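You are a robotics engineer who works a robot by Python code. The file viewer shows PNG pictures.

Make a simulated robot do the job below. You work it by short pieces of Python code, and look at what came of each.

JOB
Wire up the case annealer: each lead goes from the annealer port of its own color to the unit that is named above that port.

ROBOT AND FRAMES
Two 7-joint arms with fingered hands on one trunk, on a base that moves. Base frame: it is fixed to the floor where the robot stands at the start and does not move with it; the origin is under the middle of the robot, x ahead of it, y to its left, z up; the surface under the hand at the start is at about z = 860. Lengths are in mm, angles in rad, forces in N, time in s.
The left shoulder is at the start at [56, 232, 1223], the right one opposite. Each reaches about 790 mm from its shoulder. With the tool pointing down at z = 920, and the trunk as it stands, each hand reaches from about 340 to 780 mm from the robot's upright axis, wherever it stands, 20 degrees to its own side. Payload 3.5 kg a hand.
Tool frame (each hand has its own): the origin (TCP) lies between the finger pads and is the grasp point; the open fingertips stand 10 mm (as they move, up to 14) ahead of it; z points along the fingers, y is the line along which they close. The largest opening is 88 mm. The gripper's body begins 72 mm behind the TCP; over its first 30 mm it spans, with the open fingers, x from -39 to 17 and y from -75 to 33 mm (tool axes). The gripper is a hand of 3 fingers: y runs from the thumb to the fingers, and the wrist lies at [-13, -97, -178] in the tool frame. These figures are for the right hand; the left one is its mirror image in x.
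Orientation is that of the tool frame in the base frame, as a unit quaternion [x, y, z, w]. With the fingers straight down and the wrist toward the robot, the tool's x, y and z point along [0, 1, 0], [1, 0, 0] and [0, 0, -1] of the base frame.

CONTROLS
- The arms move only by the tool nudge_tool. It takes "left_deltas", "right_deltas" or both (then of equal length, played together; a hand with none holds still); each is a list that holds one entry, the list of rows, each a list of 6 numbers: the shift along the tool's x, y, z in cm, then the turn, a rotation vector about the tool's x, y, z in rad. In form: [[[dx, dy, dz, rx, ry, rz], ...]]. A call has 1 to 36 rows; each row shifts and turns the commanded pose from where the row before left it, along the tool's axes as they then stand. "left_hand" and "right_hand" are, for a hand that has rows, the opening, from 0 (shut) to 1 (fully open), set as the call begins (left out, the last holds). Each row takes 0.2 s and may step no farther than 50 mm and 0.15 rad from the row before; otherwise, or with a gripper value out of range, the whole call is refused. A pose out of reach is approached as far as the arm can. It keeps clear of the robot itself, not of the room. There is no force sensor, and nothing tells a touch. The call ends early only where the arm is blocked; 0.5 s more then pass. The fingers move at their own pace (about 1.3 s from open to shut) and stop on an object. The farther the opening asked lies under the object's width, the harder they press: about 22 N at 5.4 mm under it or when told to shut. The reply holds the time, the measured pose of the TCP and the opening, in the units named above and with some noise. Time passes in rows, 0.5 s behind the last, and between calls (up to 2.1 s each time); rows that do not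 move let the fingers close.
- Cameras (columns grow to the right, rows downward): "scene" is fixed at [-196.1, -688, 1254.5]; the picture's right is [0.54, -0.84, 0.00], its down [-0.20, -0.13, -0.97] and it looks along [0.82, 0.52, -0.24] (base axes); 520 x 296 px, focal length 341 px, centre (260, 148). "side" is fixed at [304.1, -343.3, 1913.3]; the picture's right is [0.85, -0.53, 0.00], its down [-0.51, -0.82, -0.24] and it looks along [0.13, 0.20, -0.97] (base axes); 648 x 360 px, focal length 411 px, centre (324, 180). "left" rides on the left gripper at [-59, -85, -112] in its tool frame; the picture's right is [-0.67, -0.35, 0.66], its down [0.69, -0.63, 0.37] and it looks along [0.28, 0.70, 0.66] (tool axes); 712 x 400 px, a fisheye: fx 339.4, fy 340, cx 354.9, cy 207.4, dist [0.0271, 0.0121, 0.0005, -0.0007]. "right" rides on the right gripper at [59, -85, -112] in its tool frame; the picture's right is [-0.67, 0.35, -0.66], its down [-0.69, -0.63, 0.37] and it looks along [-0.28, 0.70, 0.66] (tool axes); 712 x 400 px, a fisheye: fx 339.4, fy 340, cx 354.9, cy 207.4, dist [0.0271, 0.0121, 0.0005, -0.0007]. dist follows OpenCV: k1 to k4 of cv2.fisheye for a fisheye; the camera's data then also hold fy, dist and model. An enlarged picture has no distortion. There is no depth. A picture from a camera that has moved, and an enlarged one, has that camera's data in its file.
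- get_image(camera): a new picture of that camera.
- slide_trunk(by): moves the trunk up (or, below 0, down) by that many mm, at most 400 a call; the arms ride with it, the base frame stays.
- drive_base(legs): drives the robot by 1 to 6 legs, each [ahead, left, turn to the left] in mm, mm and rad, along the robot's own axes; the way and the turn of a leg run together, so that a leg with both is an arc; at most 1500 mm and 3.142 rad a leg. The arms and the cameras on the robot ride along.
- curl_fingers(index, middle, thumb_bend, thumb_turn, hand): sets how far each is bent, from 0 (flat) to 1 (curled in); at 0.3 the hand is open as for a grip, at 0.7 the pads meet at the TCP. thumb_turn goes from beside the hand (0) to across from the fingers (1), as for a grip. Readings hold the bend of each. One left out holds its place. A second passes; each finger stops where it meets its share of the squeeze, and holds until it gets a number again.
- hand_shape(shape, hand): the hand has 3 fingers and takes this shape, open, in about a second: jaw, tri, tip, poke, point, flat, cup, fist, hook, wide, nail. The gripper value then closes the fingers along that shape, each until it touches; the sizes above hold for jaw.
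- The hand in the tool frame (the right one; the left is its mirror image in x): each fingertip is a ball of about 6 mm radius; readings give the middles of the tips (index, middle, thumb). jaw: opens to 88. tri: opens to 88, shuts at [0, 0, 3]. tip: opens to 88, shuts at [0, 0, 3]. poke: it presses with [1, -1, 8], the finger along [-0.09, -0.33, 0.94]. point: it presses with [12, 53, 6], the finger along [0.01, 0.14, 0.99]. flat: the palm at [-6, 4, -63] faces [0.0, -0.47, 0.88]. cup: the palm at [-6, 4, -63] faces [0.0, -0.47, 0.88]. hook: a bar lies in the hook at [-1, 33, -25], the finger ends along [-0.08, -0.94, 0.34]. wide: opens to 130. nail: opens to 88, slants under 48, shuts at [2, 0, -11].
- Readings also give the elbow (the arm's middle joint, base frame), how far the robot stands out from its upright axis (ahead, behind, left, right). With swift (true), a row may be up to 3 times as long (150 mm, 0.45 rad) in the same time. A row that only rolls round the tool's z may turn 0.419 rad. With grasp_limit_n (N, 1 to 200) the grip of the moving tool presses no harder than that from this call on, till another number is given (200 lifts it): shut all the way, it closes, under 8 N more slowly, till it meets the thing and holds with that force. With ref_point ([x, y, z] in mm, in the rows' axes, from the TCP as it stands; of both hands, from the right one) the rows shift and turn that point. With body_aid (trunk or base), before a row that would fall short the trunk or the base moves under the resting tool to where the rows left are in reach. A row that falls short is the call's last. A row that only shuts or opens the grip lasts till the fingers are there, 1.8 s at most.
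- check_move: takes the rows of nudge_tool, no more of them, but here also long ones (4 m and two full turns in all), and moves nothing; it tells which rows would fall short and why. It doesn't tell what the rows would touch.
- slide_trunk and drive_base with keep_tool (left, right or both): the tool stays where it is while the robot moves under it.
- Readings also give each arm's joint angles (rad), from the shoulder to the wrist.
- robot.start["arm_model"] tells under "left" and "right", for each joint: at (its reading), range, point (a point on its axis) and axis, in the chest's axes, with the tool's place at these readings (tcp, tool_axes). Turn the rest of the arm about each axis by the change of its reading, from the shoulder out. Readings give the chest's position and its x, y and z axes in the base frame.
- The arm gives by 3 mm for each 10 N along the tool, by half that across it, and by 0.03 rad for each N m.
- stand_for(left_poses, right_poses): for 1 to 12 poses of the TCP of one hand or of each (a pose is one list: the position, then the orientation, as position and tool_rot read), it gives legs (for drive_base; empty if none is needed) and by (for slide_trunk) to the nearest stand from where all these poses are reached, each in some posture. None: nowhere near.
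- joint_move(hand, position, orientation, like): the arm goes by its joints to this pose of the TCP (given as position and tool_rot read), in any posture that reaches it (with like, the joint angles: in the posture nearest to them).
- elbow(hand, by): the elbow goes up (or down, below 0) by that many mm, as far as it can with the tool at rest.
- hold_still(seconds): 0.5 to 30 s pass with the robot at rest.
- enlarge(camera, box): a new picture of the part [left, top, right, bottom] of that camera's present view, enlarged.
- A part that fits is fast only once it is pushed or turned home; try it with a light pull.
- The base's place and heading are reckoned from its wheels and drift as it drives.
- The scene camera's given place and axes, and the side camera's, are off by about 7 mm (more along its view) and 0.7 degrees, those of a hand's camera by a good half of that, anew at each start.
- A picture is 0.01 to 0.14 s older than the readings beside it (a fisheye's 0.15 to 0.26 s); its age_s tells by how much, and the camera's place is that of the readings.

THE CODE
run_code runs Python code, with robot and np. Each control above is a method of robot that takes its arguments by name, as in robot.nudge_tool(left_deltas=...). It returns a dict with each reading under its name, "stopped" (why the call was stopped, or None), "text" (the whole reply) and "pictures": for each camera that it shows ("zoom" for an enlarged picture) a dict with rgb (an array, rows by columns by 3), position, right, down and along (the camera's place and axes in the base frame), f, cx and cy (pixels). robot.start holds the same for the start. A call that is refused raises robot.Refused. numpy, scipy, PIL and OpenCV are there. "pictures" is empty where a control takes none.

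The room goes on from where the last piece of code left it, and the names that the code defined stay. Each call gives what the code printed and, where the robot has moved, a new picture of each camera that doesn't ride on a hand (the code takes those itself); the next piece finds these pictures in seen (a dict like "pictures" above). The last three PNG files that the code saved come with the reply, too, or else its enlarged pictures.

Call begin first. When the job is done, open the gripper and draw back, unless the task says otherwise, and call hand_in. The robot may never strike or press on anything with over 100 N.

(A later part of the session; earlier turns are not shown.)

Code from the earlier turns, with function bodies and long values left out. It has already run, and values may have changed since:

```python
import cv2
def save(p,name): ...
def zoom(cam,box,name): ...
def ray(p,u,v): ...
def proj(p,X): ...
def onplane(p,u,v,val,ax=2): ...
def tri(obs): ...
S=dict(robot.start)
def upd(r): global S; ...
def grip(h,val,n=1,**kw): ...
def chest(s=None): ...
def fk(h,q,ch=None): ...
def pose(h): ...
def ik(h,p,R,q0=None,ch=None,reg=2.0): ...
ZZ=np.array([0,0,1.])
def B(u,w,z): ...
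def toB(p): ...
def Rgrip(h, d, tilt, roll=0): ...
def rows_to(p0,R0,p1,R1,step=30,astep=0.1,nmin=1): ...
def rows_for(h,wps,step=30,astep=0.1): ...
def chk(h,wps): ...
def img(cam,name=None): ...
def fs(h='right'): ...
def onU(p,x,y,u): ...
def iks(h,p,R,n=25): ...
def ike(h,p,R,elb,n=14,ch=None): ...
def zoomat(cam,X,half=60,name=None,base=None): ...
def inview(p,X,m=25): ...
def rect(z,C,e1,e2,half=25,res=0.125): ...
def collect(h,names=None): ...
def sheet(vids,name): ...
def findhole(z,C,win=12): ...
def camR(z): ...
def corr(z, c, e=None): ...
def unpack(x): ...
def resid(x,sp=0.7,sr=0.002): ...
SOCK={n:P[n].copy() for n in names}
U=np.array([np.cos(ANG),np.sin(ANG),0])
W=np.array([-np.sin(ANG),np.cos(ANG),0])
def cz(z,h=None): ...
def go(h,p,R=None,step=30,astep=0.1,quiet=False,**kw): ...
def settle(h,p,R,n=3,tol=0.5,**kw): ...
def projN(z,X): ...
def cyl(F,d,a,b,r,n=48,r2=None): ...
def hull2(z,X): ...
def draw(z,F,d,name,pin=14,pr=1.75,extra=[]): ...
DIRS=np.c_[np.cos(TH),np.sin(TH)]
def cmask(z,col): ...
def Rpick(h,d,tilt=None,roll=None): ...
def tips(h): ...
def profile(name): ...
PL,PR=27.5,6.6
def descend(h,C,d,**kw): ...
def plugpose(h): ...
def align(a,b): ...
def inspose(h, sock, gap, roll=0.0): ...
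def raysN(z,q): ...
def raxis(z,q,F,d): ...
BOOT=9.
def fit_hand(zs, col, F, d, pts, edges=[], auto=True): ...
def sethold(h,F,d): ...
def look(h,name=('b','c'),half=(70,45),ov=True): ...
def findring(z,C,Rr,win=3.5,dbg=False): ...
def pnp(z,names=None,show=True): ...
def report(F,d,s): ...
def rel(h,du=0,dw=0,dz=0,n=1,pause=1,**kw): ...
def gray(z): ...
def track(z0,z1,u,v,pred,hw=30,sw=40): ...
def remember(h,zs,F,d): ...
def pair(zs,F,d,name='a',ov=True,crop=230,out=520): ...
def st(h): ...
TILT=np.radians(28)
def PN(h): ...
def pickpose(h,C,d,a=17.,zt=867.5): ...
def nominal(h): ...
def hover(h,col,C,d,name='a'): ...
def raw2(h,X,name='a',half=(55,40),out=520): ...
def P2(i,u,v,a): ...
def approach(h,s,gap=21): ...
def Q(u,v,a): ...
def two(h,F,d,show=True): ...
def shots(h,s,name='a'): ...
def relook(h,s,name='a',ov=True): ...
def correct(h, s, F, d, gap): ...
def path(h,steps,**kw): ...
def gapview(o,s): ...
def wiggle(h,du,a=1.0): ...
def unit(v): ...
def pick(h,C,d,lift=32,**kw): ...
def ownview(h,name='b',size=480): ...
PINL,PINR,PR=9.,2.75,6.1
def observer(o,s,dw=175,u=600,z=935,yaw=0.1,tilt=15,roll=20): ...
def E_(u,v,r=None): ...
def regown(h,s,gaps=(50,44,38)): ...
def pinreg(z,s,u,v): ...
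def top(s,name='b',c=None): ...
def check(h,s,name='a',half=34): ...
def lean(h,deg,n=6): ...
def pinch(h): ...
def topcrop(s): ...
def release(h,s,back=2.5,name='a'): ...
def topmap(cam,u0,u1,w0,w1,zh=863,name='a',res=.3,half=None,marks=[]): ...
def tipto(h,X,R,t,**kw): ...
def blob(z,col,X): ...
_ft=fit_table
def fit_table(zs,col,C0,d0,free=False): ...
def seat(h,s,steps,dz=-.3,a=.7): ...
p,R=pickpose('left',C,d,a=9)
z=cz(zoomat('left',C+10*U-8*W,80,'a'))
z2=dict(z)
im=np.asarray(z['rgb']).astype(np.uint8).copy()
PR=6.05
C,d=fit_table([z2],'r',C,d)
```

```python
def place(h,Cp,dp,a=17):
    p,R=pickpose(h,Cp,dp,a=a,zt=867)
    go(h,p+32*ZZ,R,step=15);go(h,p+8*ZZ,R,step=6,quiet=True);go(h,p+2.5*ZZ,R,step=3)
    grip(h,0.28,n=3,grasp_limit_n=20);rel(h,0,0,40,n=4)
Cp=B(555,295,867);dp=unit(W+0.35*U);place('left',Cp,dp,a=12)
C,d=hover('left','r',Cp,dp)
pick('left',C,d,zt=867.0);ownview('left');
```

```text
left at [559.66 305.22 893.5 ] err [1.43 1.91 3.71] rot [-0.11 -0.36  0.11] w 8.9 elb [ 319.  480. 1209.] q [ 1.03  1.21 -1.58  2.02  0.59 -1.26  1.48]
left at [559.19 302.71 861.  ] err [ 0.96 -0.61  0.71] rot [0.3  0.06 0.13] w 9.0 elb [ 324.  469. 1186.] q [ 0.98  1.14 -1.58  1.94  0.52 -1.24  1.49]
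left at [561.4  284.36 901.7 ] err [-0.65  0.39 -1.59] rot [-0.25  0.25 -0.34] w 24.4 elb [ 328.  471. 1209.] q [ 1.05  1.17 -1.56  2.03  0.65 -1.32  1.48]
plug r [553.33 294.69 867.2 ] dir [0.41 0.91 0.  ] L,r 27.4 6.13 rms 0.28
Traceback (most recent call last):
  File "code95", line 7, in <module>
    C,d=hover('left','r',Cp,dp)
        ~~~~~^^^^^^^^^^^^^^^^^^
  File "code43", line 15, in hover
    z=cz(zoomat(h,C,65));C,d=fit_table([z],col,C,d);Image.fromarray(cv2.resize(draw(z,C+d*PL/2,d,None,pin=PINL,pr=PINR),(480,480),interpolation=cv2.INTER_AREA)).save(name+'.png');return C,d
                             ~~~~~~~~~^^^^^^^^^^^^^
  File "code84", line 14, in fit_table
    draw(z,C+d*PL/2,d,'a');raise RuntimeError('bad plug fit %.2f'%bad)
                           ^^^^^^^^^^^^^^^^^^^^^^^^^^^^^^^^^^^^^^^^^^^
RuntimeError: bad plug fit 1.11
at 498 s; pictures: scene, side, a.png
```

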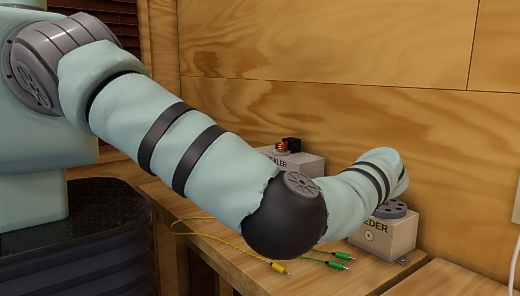

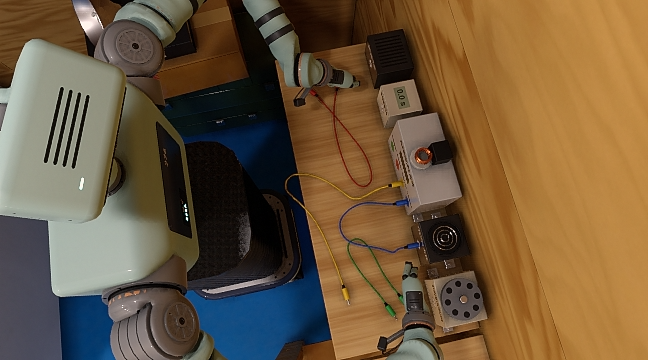

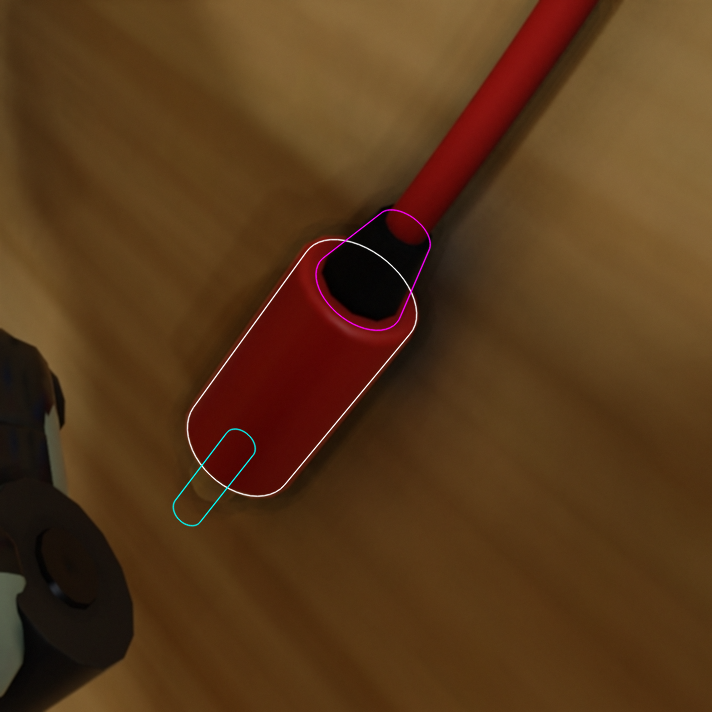

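```python
def fit_table(zs,col,C0,d0,free=False):
    C,d=_ft(zs,col,C0,d0,free)
    z=zs[0];s_=(blob(z,col,C0)@DIRS.T).max(0);m=(projN(z,cyl(C,d,-PL/2,PL/2,PR))@DIRS.T).max(0)
    bad=np.abs(m-s_).mean()/z['f']*((C-z['position'])@z['along'])
    if bad>1.7:
        draw(z,C+d*PL/2,d,'a');raise RuntimeError('bad plug fit %.2f'%bad)
    return C,d
C=B(553.3,294.7,867);d=unit(.41*U+.91*W)
pick('left',C,d,zt=867.0,a=18);grip('left',0.0,n=3,grasp_limit_n=20)
go('left',B(575,310,910),Rgrip('left',U+0.4*W,TILT),step=15)
go('right',B(560,-200,990),Rgrip('right',U-0.2*W,np.radians(15),np.radians(15)))
go('right',B(560,120,990),Rgrip('right',U-0.2*W,np.radians(15),np.radians(15)))
observer('right','power',dw=185,z=945,u=595)
zs=approach('left','power',20);zt=top('power')
```

```text
at pick, err [ 0.79 -0.63 -0.29] tips z [865.31 866.95] elb [ 315.72  472.26 1191.2 ]
nail [[-2.8, 8.3, -9.9], [6.5, -2.7, -44.0], [-2.1, -12.9, -12.0]] [0.74, 0.96, 0.5, 1.0] 8.3
nail [[-2.7, 9.1, -10.0], [7.0, -2.9, -44.6], [-2.7, -14.4, -10.9]] [0.74, 0.97, 0.5, 1.0] 7.8
left at [577.43 310.2  909.4 ] err [ 2.43  0.2  -0.6 ] rot [-0.25  0.27  0.17] w 7.9 elb [ 303.  494. 1272.] q [ 1.28  1.38 -1.89  1.84  0.27 -0.11  0.61]
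right at [ 560.21 -202.4   991.4 ] err [ 0.21 -2.4   1.4 ] rot [ 0.09 -0.2   0.44] w 25.3 elb [ 256. -491. 1137.] q [ 0.53  1.12 -0.58  1.89  1.94 -0.91 -0.72]
right at [563.35 121.4  986.5 ] err [ 3.35  1.4  -3.5 ] rot [-0.08  0.06 -0.04] w 25.3 elb [ 388. -272. 1084.] q [ 0.96  0.32 -0.95  1.64  1.07 -1.02  0.13]
right at [594.16 134.42 943.8 ] err [-0.84  0.41 -1.2 ] rot [-0.16  0.43 -0.14] w 25.3 elb [ 386. -257. 1082.] q [ 0.96  0.27 -0.99  1.36  1.3  -0.72 -0.35]
left at [618.82 318.99 891.8 ] err [1.41 0.28 1.01] rot [ 0.14 -0.08 -0.04] w 7.3 elb [ 344.  460. 1261.] q [ 1.36  1.19 -2.04  1.43  0.01  0.51  0.38]
nail [[-3.4, 7.5, -11.4], [7.1, -2.0, -50.2], [-4.0, -12.9, -11.4]] [0.75, 1.0, 0.5, 1.0] 7.3
pnp: no hole
pnp ['power'] [-0.57 -0.1  -1.1 ] [-0.08  0.12  0.05]
0 boot end [409.33 177.31] tip [300.22 458.66]
1 boot end [909.15 102.99] tip [1107.7   395.45]
at 518 s; pictures: scene, side, a.png, b.png
```

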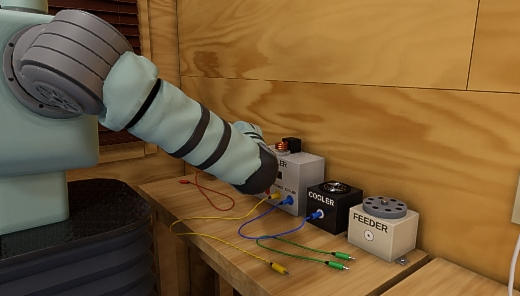

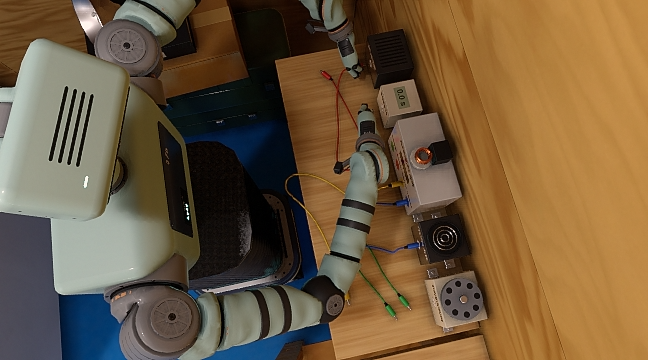

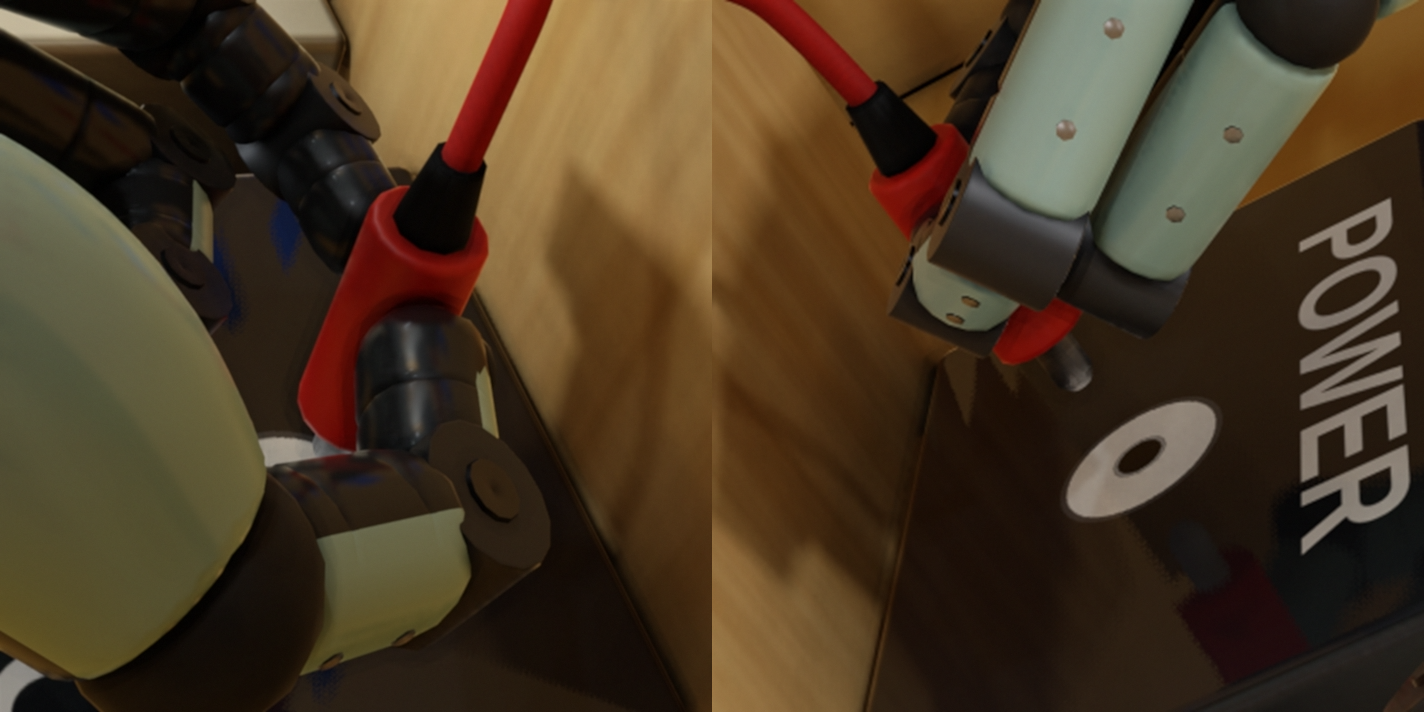

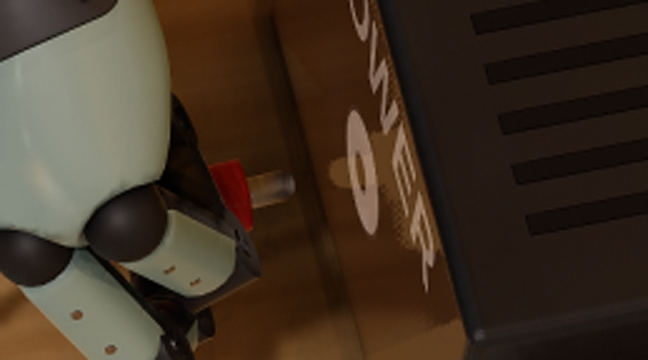

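```python
z3=pinreg(zt,'power',362,172)
pts=[Q(463,158,-PL-BOOT),Q(863,96,-PL-BOOT),Q(1079,383,PINL)];ed=[E_(345,270),E_(302,385),E_(476,285),E_(888,212),E_(964,141),E_(1043,362,2.75),E_(1080,348,2.75),(2,238,160,PR),(2,250,230,PR)]
F,d=fit_hand(zs+[z3],'r',*plugpose('left'),pts+[(2,295,184,PINL)]*2,ed,auto=False);report(F,d,'power');sethold('left',F,d)
correct('left','power',F,d,12.5);print(S['left_joint angles']);st('left');check('left','power');
```

```text
fit F [625.8  320.15 898.15] d [ 1.   -0.01  0.05] res [ 0.21  1.63  0.68  0.2   0.43  0.03 -1.04 -0.28 -1.04 -0.28  1.8  -2.14  2.43  0.42  1.5  -3.05 -0.42  0.11  2.07] []
tip - hole (u,w,z) [-12.46   1.06  -1.41] yaw,pitch deg [-0.54  2.78] gap 21.4
hold (array([ 9.15, -1.18, -2.32]), array([0.9 , 0.01, 0.43])) pitch 25.3 yaw 0.5
[1.403, 1.145, -2.094, 1.361, -0.016, 0.578, 0.447]
tcp [624.79 316.9  892.2 ] plug by readings [array([632.09, 318.14, 898.18]), array([ 1., -0., -0.])] w 7.3
top px/mm 5.92
at 522 s; pictures: scene, side, a.png
```

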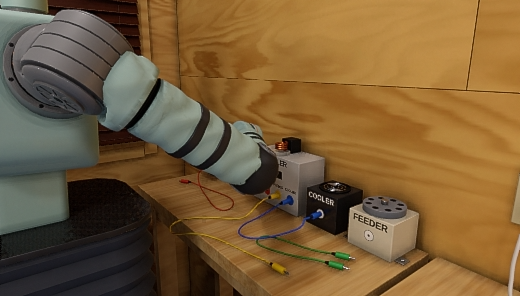

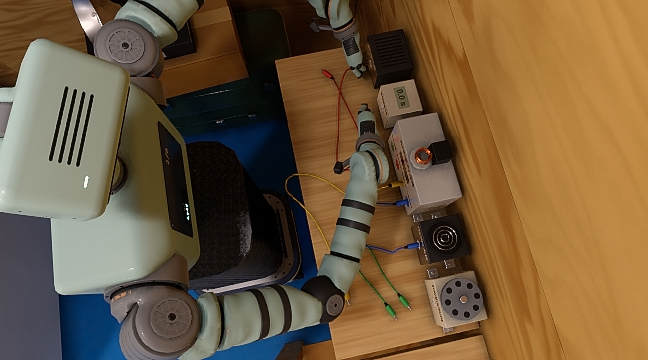

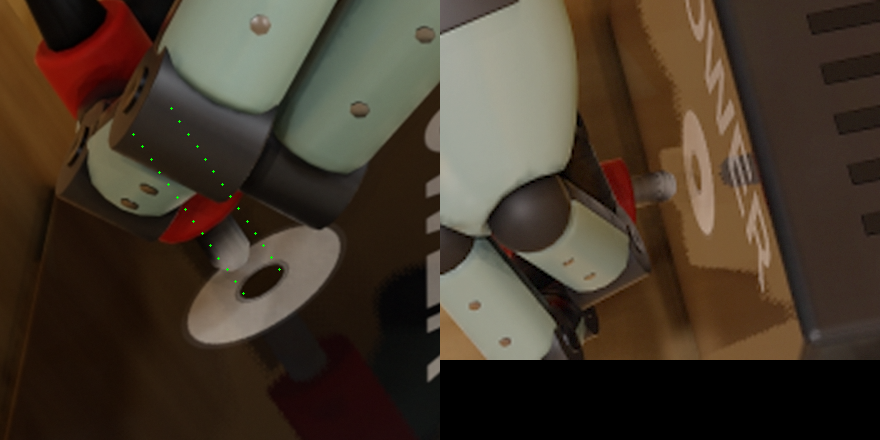

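```python
_check=check
def check(h,s,name='a',half=34):
    global CK
    z,t=_check(h,s,name,half);c=np.clip(proj(z,SOCK[s]-10*U),220,492).astype(int);CK=(z,t,c-220,s)
def tipoff(a,b,hole):
    z,t,o,s=CK;t=pinreg(t,s,hole[0]-440+104,hole[1])
    X,e=tri([(z,a[0]+o[0],a[1]+o[1]),(t,b[0]-440+104,b[1])]);print('tip-hole',toB(X-SOCK[s]),e);return toB(X-SOCK[s])
path('left',[(1,.5,1.2),(1,0,0),(0,0,0)]);st('left');check('left','power')
```

```text
tcp [628.76 317.39 894.6 ] plug by readings [array([636.06, 318.63, 900.58]), array([ 1., -0., -0.])] w 6.2
top px/mm 5.92
at 524 s; pictures: scene, side, a.png
```

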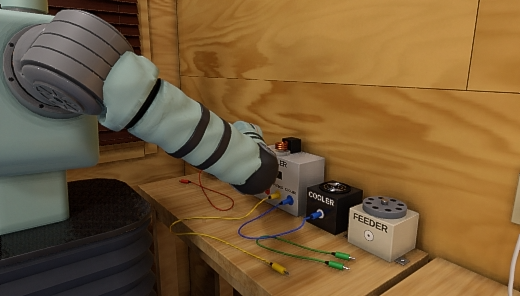

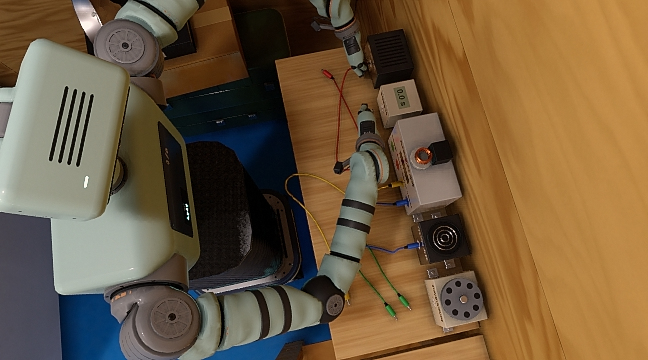

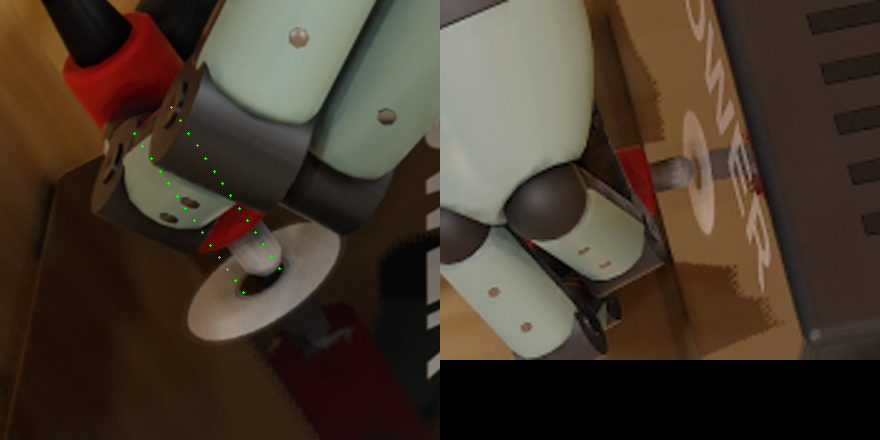

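```python
tipoff((266,264),(694,169),(698,172))
path('left',[(0,0,-.7),(0,0,-.7),(0,0,0),(0,0,0)]);st('left');check('left','power')
```

```text
tip-hole [-1.29  0.11  1.62] [0.4 0.4]
tcp [628.63 315.43 892.3 ] plug by readings [array([635.92, 316.66, 898.28]), array([ 1., -0., -0.])] w 6.2
top px/mm 5.92
at 525 s; pictures: scene, side, a.png
```

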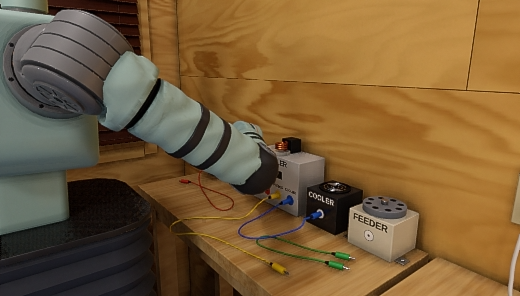

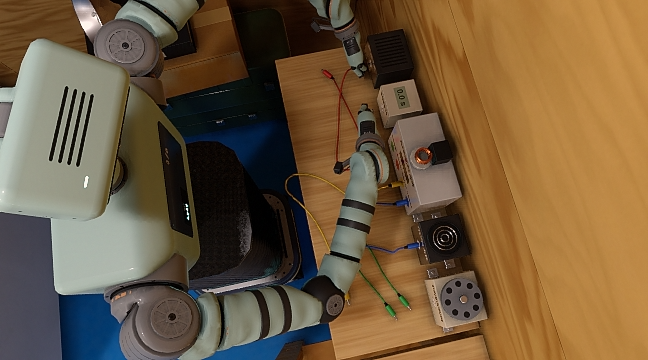

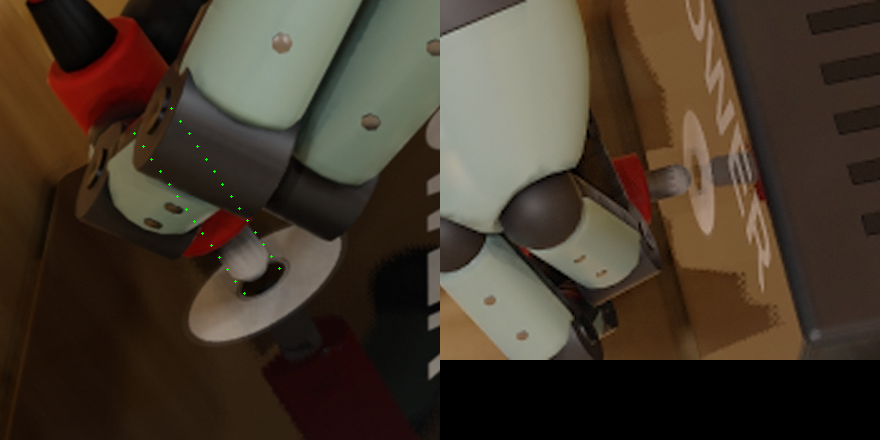

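```python
e=tipoff((251,270),(690,177),(698,172))
path('left',[(0.5,-e[1]*.7,-e[2]*.7),(1.5,0,0),(1.5,0,0),(1.5,0,0),(0,0,0)]);print(pinch('left'));check('left','power');fs('left')
```

```text
tip-hole [-1.84 -0.32 -0.32] [0.31 0.31]
[624.97 317.06 902.86]
top px/mm 5.92
nail [[-2.8, 8.0, -9.7], [7.1, -2.0, -50.2], [-2.6, -11.6, -12.3]] [0.74, 1.0, 0.5, 1.0] 6.1
at 528 s; pictures: scene, side, a.png
```

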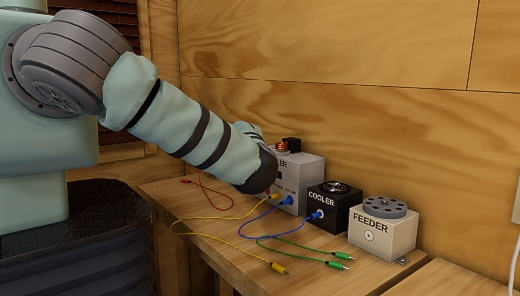

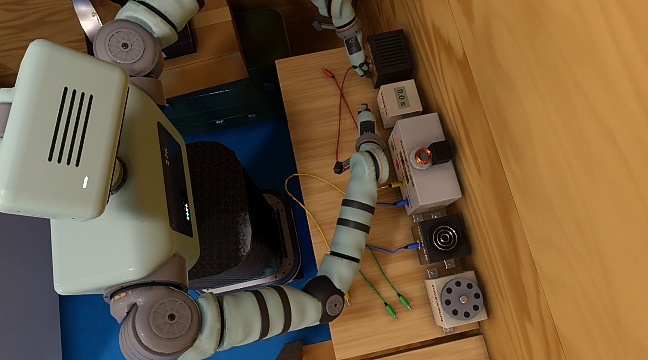

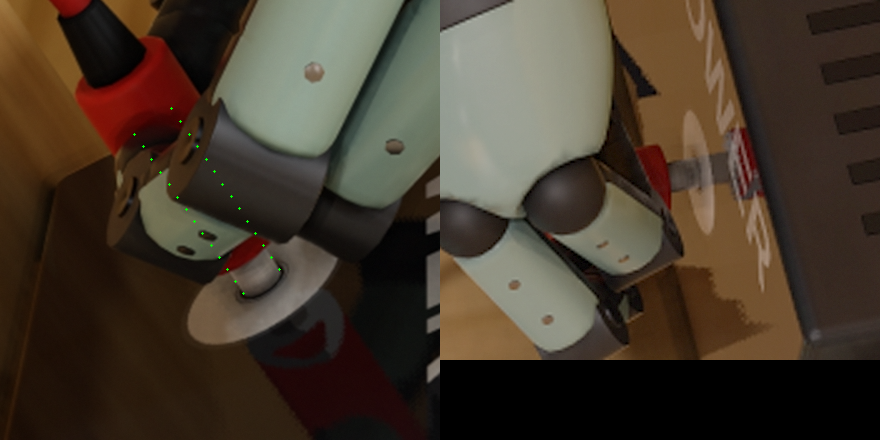

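```python
seat('left','power',[2.5,2.5,2,1.7])
```

```text
2.5 [627.07 316.55 901.86]
2.5 [629.83 319.75 901.67]
2 [630.39 319.1  902.17]
1.7 [632.69 318.03 902.07]
nail [[-3.8, 8.0, -10.9], [7.1, -2.0, -50.2], [-2.6, -11.6, -12.3]] [0.75, 1.0, 0.5, 1.0] 6.6
at 543 s; pictures: scene, side, b.png
```

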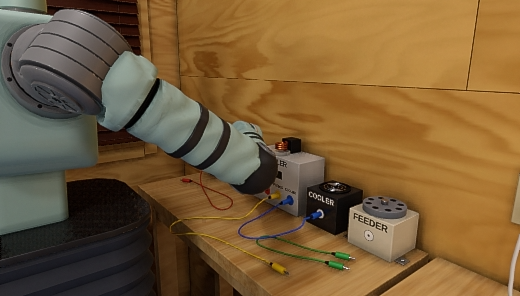

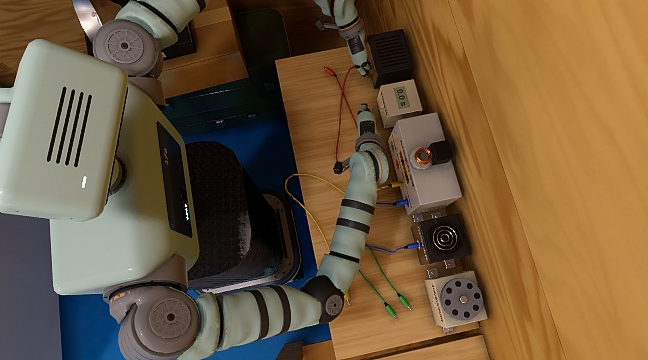

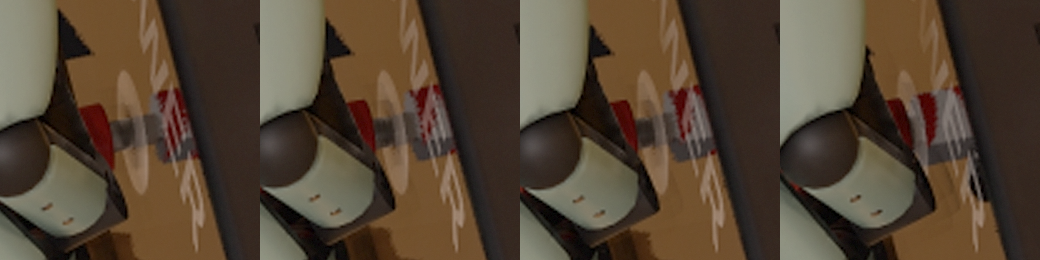

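```python
seat('left','power',[1.7])
release('left','power')
go('right',B(560,-150,985),Rgrip('right',U-0.2*W,np.radians(15),np.radians(15)))
go('left',B(530,300,960),Rgrip('left',W+0.6*U,TILT));upd(robot.hold_still(seconds=0.5))
z=topmap('left',440,620,220,380,name='c',half=150)
```

```text
1.7 [635.45 317.75 902.47]
nail [[-4.0, 6.6, -11.7], [7.1, -2.0, -50.2], [-3.9, -12.6, -12.0]] [0.75, 1.0, 0.5, 1.0] 6.9
[632.18 318.27 901.37]
right at [ 560.66 -150.42  988.6 ] err [ 0.66 -0.42  3.6 ] rot [-0.13  0.03  0.31] w 25.3 elb [ 290. -476. 1142.] q [ 0.68  1.07 -0.77  1.92  1.75 -0.79 -0.55]
left at [529.9  301.31 959.9 ] err [-0.1   1.31 -0.1 ] rot [ 0.32 -0.04  0.14] w 23.8 elb [ 308.  487. 1308.] q [ 1.49  1.39 -2.01  2.26  0.53 -1.07  1.47]
at 559 s; pictures: scene, side, b.png, a.png, c.png
```

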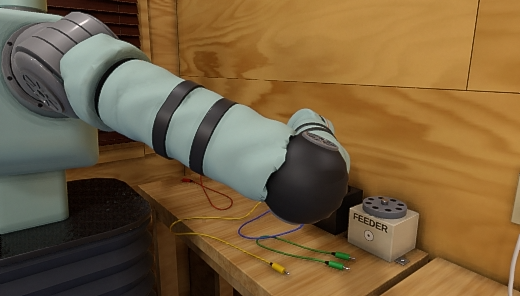

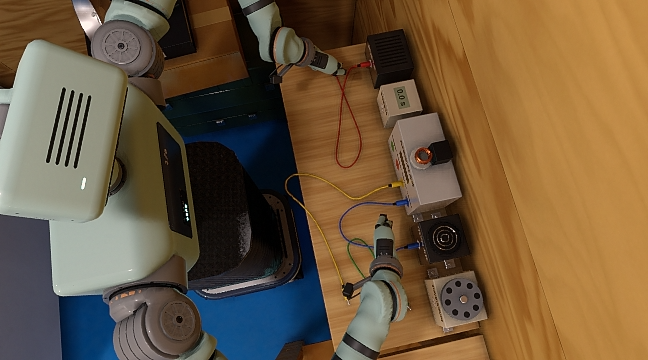

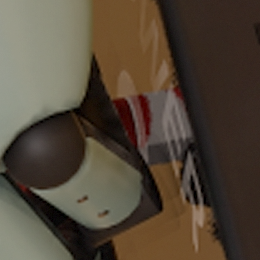

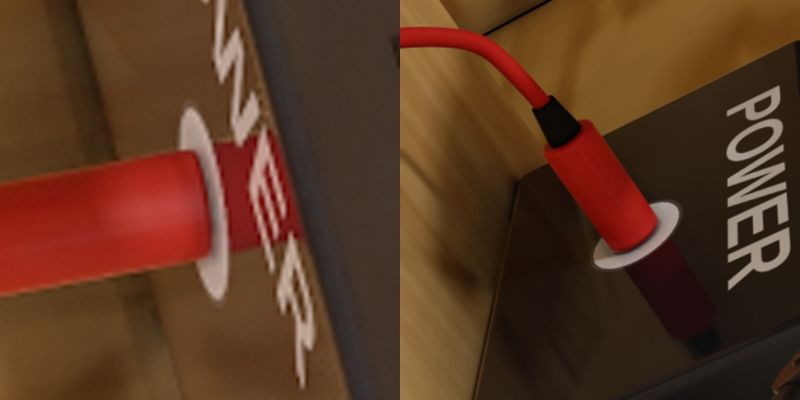

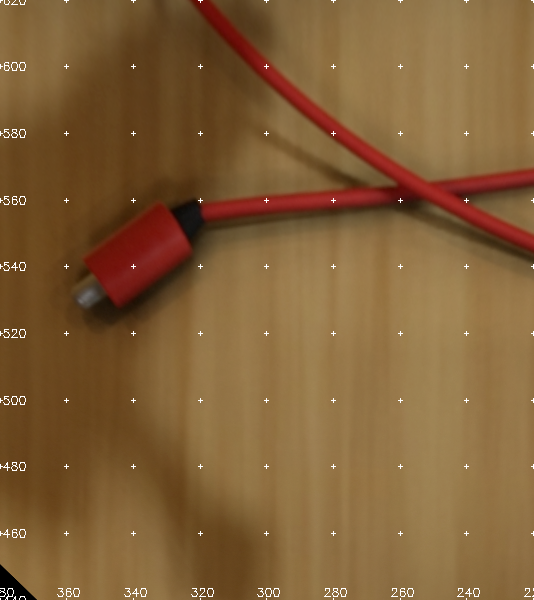

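```python
C,d=fit_table([z],'r',B(540,335,867),unit(W-.55*U))
print(chk('left',[(pickpose('left',C,d)[0]+50*ZZ,pickpose('left',C,d)[1]),pickpose('left',C,d)]))
C,d=hover('left','r',C,d);upd(robot.hold_still(seconds=2))
z=cz(zoomat('left',C,65));C,d=fit_table([z],'r',C,d)
```

```text
plug r [539.1 336.  867.2] dir [-0.57  0.82  0.  ] L,r 27.5 6.1 rms 0.19
every row is in reach
left fingertips at the last pose, as now bent (base frame): [[640.0, 133.0, 867.0], [622.0, 121.0, 897.0], [605.0, 122.0, 868.0]]
left at [553.52 333.21 903.1 ] err [ 1.34 -2.04 -0.19] rot [-0.46 -0.23  0.2 ] w 23.8 elb [ 393.  406. 1251.] q [ 1.41  0.97 -1.9   1.77  1.44 -1.8   2.37]
plug r [540.94 336.75 867.2 ] dir [-0.59  0.81  0.  ] L,r 27.5 5.95 rms 0.25
plug r [540.8  336.78 867.2 ] dir [-0.59  0.81  0.  ] L,r 27.5 5.93 rms 0.25
at 565 s; pictures: scene, side, a.png
```

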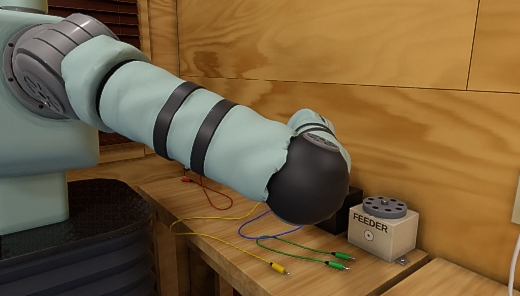

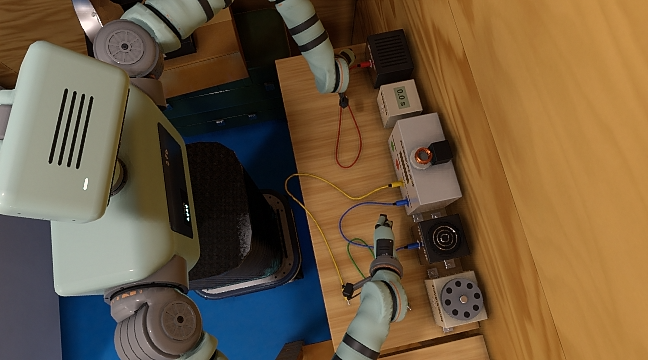

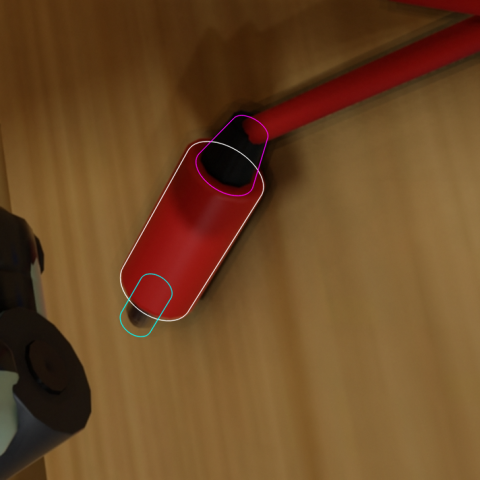

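```python
pick('left',C,d,zt=867.0,a=18);grip('left',0.0,n=3,grasp_limit_n=20)
go('left',B(510,290,930),Rgrip('left',W+0.2*U,TILT),step=15)
go('left',B(510,170,960),Rgrip('left',W+1.0*U,TILT),step=15)
go('left',B(530,70,950),Rgrip('left',U+0.2*W,TILT),step=15)
upd(robot.hold_still(seconds=0.5));ownview('left');img('right','a');
```

```text
at pick, err [0.94 0.78 0.01] tips z [867.37 868.29] elb [ 392.59  402.87 1217.8 ]
nail [[-3.2, 10.1, -10.7], [7.2, -3.0, -44.7], [-1.7, -11.3, -12.0]] [0.74, 0.96, 0.5, 1.0] 10.9
nail [[-2.8, 8.6, -10.4], [7.2, -3.5, -44.4], [-1.9, -13.0, -11.5]] [0.74, 0.97, 0.5, 1.0] 9.1
left at [510.38 288.88 933.3 ] err [ 0.38 -1.12  3.3 ] rot [0.21 0.02 0.11] w 7.0 elb [ 353.  451. 1282.] q [ 1.45  1.19 -2.01  2.26  0.79 -1.54  1.95]
left at [508.74 171.76 958.8 ] err [-1.26  1.76 -1.2 ] rot [-0.26  0.02 -0.29] w 6.9 elb [ 381.  416. 1299.] q [ 1.58  1.06 -2.04  2.33  0.57 -1.24  1.59]
left at [531.35  70.16 949.3 ] err [ 1.35  0.16 -0.7 ] rot [-0.21  0.21  0.26] w 6.9 elb [ 415.  365. 1309.] q [ 1.68  0.88 -2.06  2.12  0.34 -0.66  1.19]
at 580 s; pictures: scene, side, b.png, a.png
```

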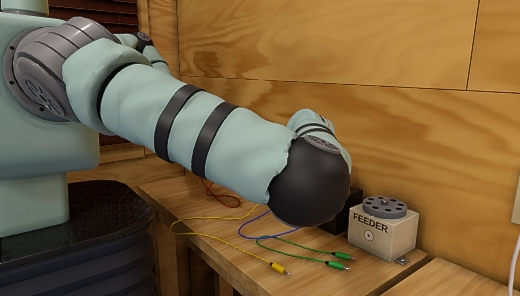

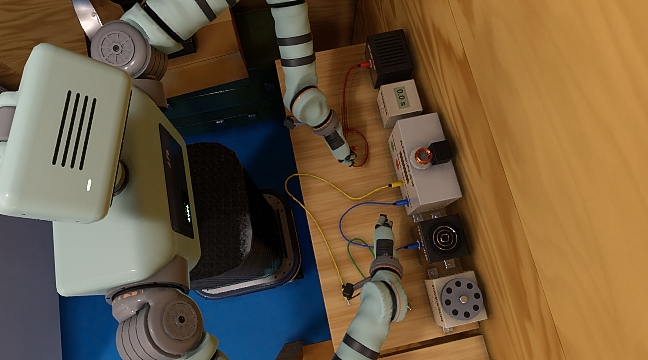

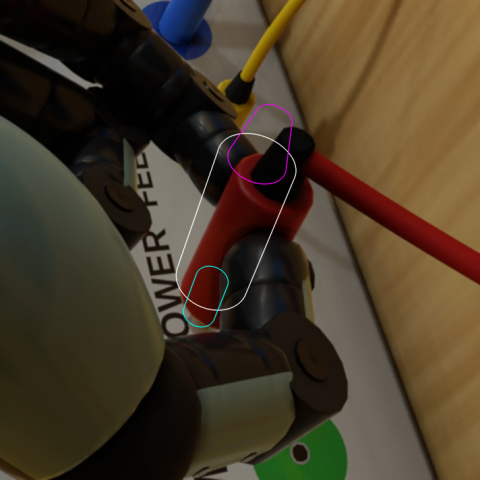

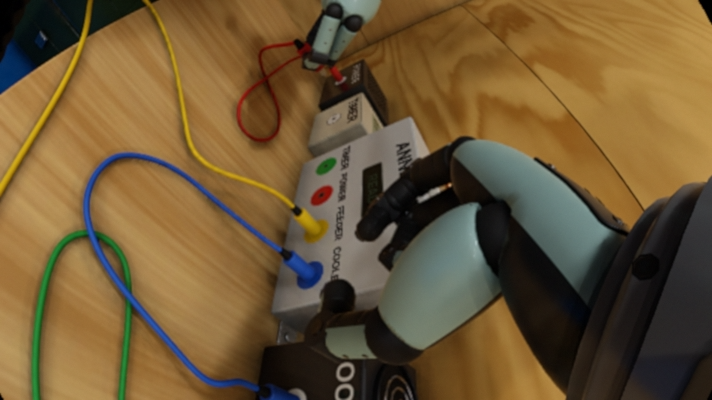

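```python
def approach(h,s,gap=21,roll=0.):
    p,R=inspose(h,s,gap,np.radians(roll))
    go(h,p-8*U,R,step=12,quiet=True);go(h,p,R,step=4);upd(robot.hold_still(seconds=0.6));fs(h)
    return shots(h,s)
upd(robot.elbow(hand='left',by=-110));print(S['left_joint angles'])
go('left',B(580,25,915),Rgrip('left',U,TILT,np.radians(-10)),step=15)
observer('right','r',dw=185,z=950,u=590)
zs=approach('left','r',20,-10);zt=top('r')
```

```text
[1.169, 0.962, -1.456, 2.122, 0.791, -0.871, 0.503]
left at [581.66  24.62 914.2 ] err [ 1.66 -0.38 -0.8 ] rot [ 0.26 -0.5  -0.15] w 7.4 elb [ 401.  384. 1187.] q [ 1.21  0.83 -1.58  1.76  0.76 -0.29  0.12]
right at [ 589.6 -161.8  949.5] err [-0.4 -1.4 -0.5] rot [-0.12 -0.15 -0.11] w 25.3 elb [ 291. -454. 1106.] q [ 0.61  0.94 -0.68  1.66  2.07 -0.9  -0.99]
left at [616.67  22.57 890.2 ] err [-0.43 -0.13 -0.91] rot [-0.33  0.17  0.27] w 7.4 elb [ 415.  353. 1193.] q [ 1.29  0.72 -1.72  1.54  0.81 -0.1   0.06]
nail [[-3.4, 8.0, -10.3], [7.1, -2.0, -48.1], [-1.2, -12.1, -11.8]] [0.74, 1.0, 0.5, 1.0] 7.4
pnp: no hole
pnp ['g*', 'r'] [-0.62  0.24 -0.51] [0.01 0.05 0.03]
0 boot end [409.68 176.49] tip [298.25 462.3 ]
1 boot end [908.48 106.36] tip [1105.41  394.57]
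at 587 s; pictures: scene, side, a.png, b.png
```

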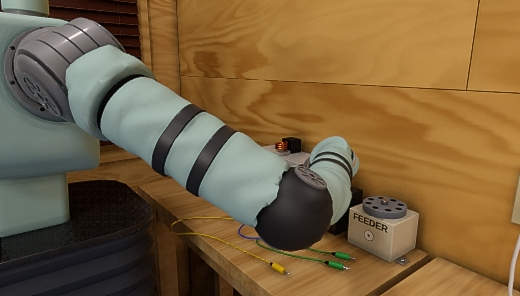

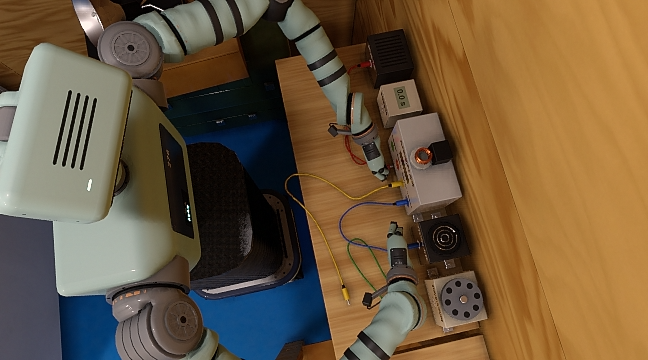

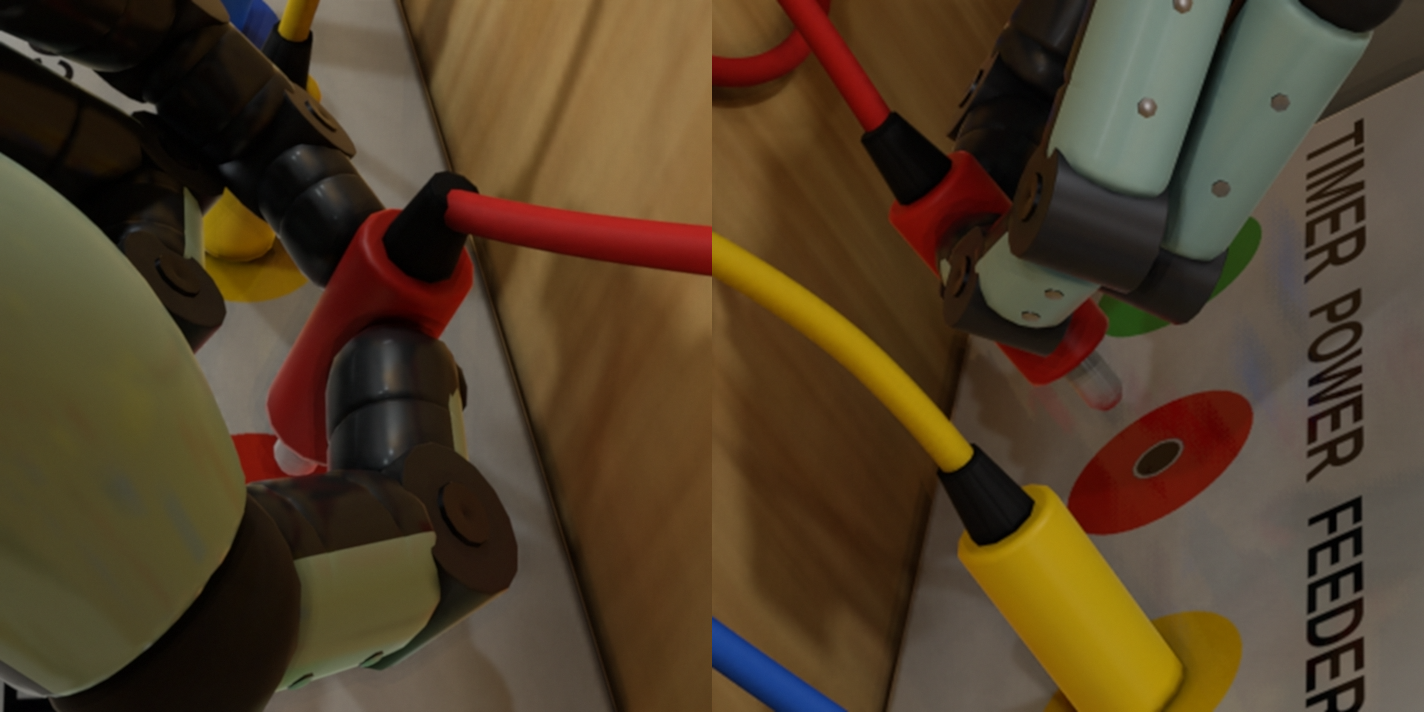

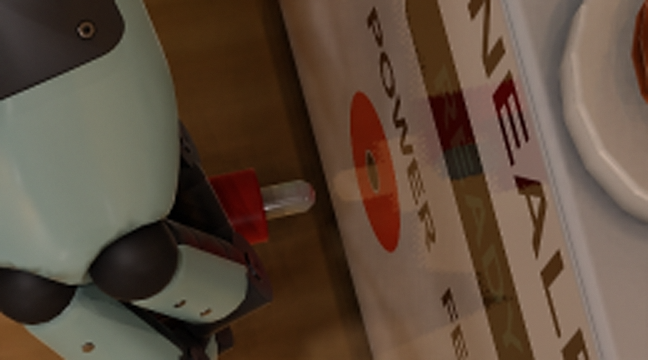

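```python
z3=pinreg(zt,'r',373,171)
pts=[Q(452,195,-PL-BOOT),Q(877,127,-PL-BOOT),Q(1109,401,PINL)];ed=[E_(326,285),E_(272,390),E_(455,314),E_(912,242),E_(995,180),E_(1070,378,2.75),E_(1105,363,2.75),(2,250,169,PR),(2,263,243,PR)]
F,d=fit_hand(zs+[z3],'r',*plugpose('left'),pts+[(2,316,194,PINL)]*2,ed,auto=False);report(F,d,'r');sethold('left',F,d)
upd(robot.elbow(hand='left',by=-70));print(S['left_joint angles'],toB(np.array(S['left_elbow'])))
F,d=plugpose('left');report(F,d,'r')
correct('left','r',F,d,13.5);print(S['left_joint angles']);st('left');check('left','r');
```

```text
fit F [627.22  23.36 898.8 ] d [ 0.99 -0.06  0.12] res [ 1.05  0.56  1.72 -0.31  1.13  1.03 -1.14 -0.07 -1.14 -0.07  1.53 -3.    2.28  0.69  2.28 -3.66 -0.6   0.23  3.46] []
tip - hole (u,w,z) [-10.8   -1.8   -0.27] yaw,pitch deg [-3.57  6.78] gap 19.7
hold (array([13.34,  0.83, -2.67]), array([0.92, 0.09, 0.37])) pitch 21.7 yaw 5.0
[1.0, 0.703, -1.286, 1.536, 1.344, -0.417, -0.6] [ 381.39  371.66 1123.9 ]
tip - hole (u,w,z) [-10.74  -1.73  -0.27] yaw,pitch deg [-3.67  6.75] gap 19.7
[1.051, 0.684, -1.299, 1.485, 1.47, -0.483, -0.536]
tcp [622.15  20.1  892.8 ] plug by readings [array([633.55,  21.53, 900.13]), array([ 1., -0.,  0.])] w 6.3
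top px/mm 5.92
at 590 s; pictures: scene, side, a.png
```

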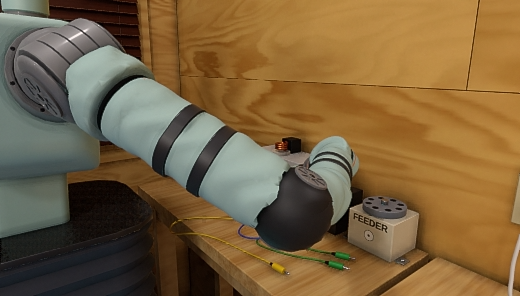

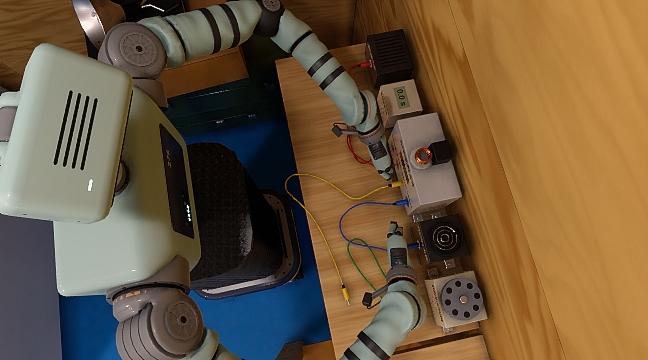

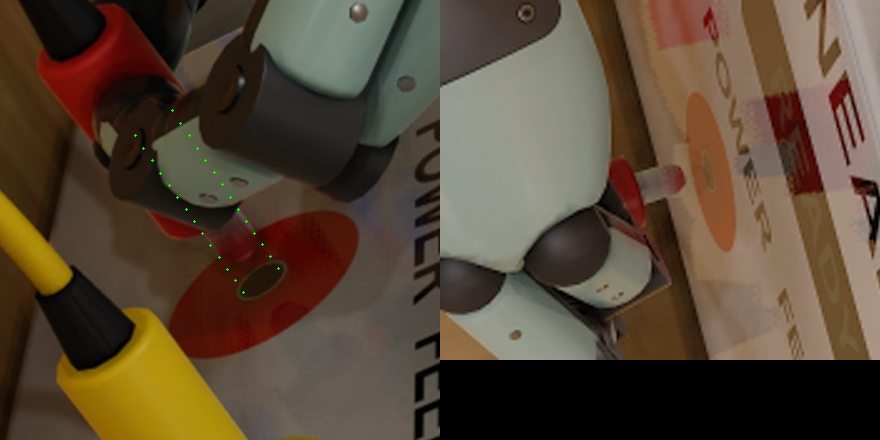

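```python
e=tipoff((242,254),(685,178),(709,171))
path('left',[(1,-e[1],-e[2]),(1,0,0),(0,0,0),(0,0,0)]);check('left','r','b')
```

```text
tip-hole [-4.44 -0.22  0.  ] [0.16 0.16]
top px/mm 5.92
at 592 s; pictures: scene, side, b.png
```

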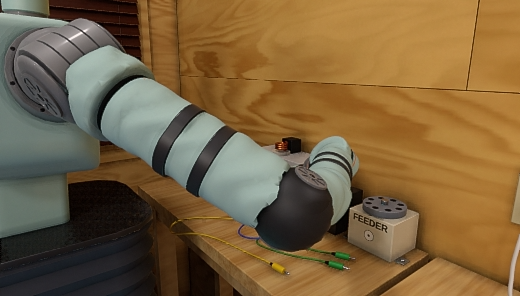

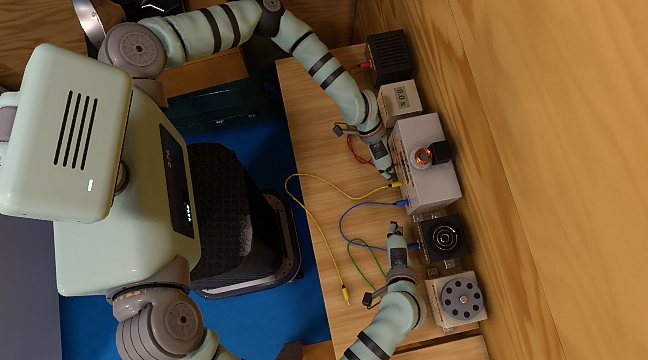

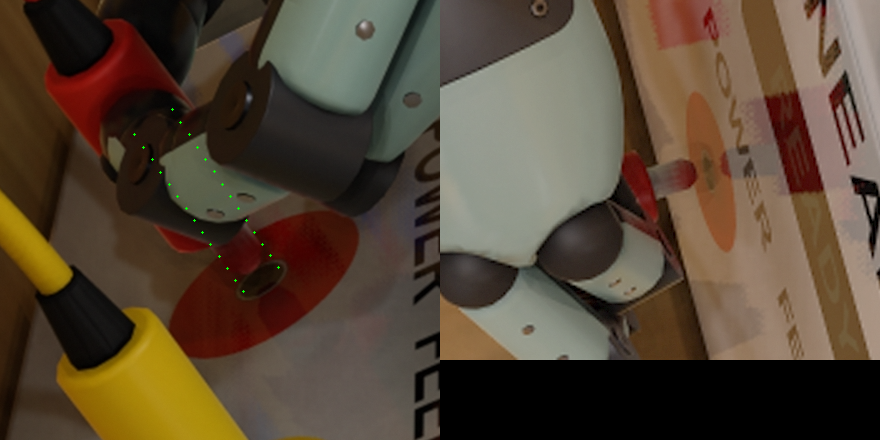

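```python
path('left',[(1,0,.2),(1.5,0,0),(1.5,0,0),(1.5,0,.3),(0,0,0)]);print(pinch('left'));check('left','r');fs('left')
```

```text
[623.92  21.71 902.01]
top px/mm 5.92
nail [[-2.8, 8.5, -10.7], [6.3, -2.2, -49.2], [-1.7, -12.0, -11.5]] [0.74, 1.0, 0.5, 1.0] 6.2
at 594 s; pictures: scene, side, a.png
```

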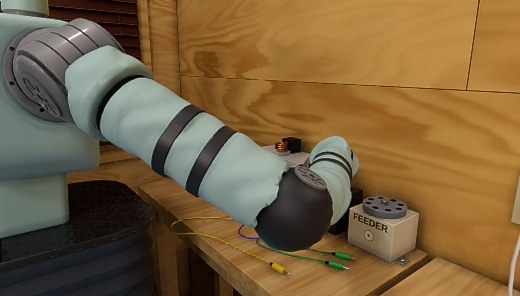

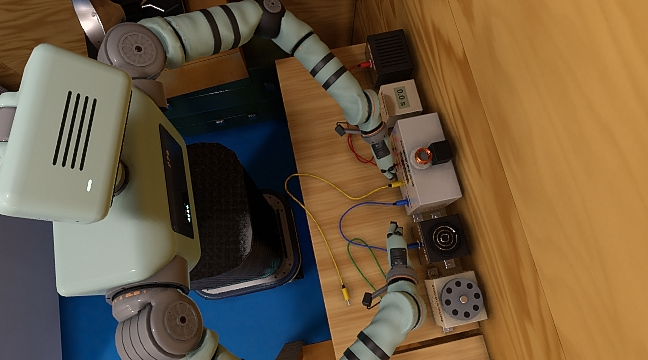

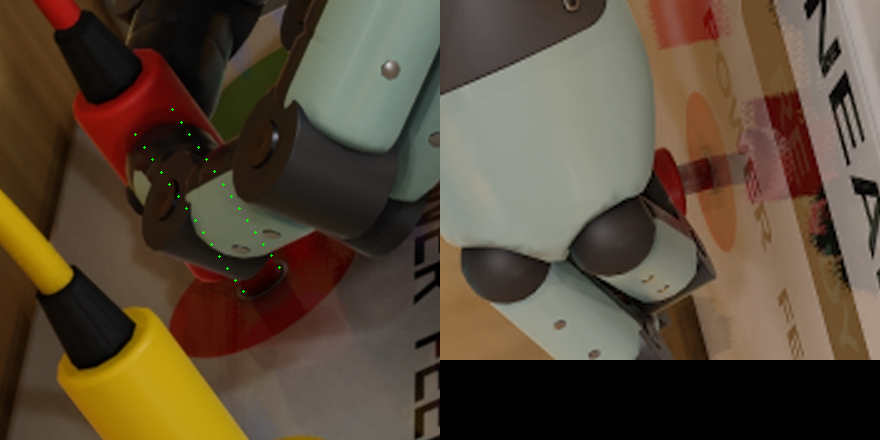

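```python
seat('left','r',[2.5,2.5,2,1.7])
```

```text
2.5 [625.83  21.42 903.81]
2.5 [627.12  22.85 903.81]
2 [628.61  22.86 902.01]
1.7 [630.6   23.8  902.21]
nail [[-2.8, 8.5, -10.7], [6.3, -2.2, -49.2], [-2.2, -11.0, -11.9]] [0.75, 1.0, 0.5, 1.0] 6.4
at 608 s; pictures: scene, side, b.png
```

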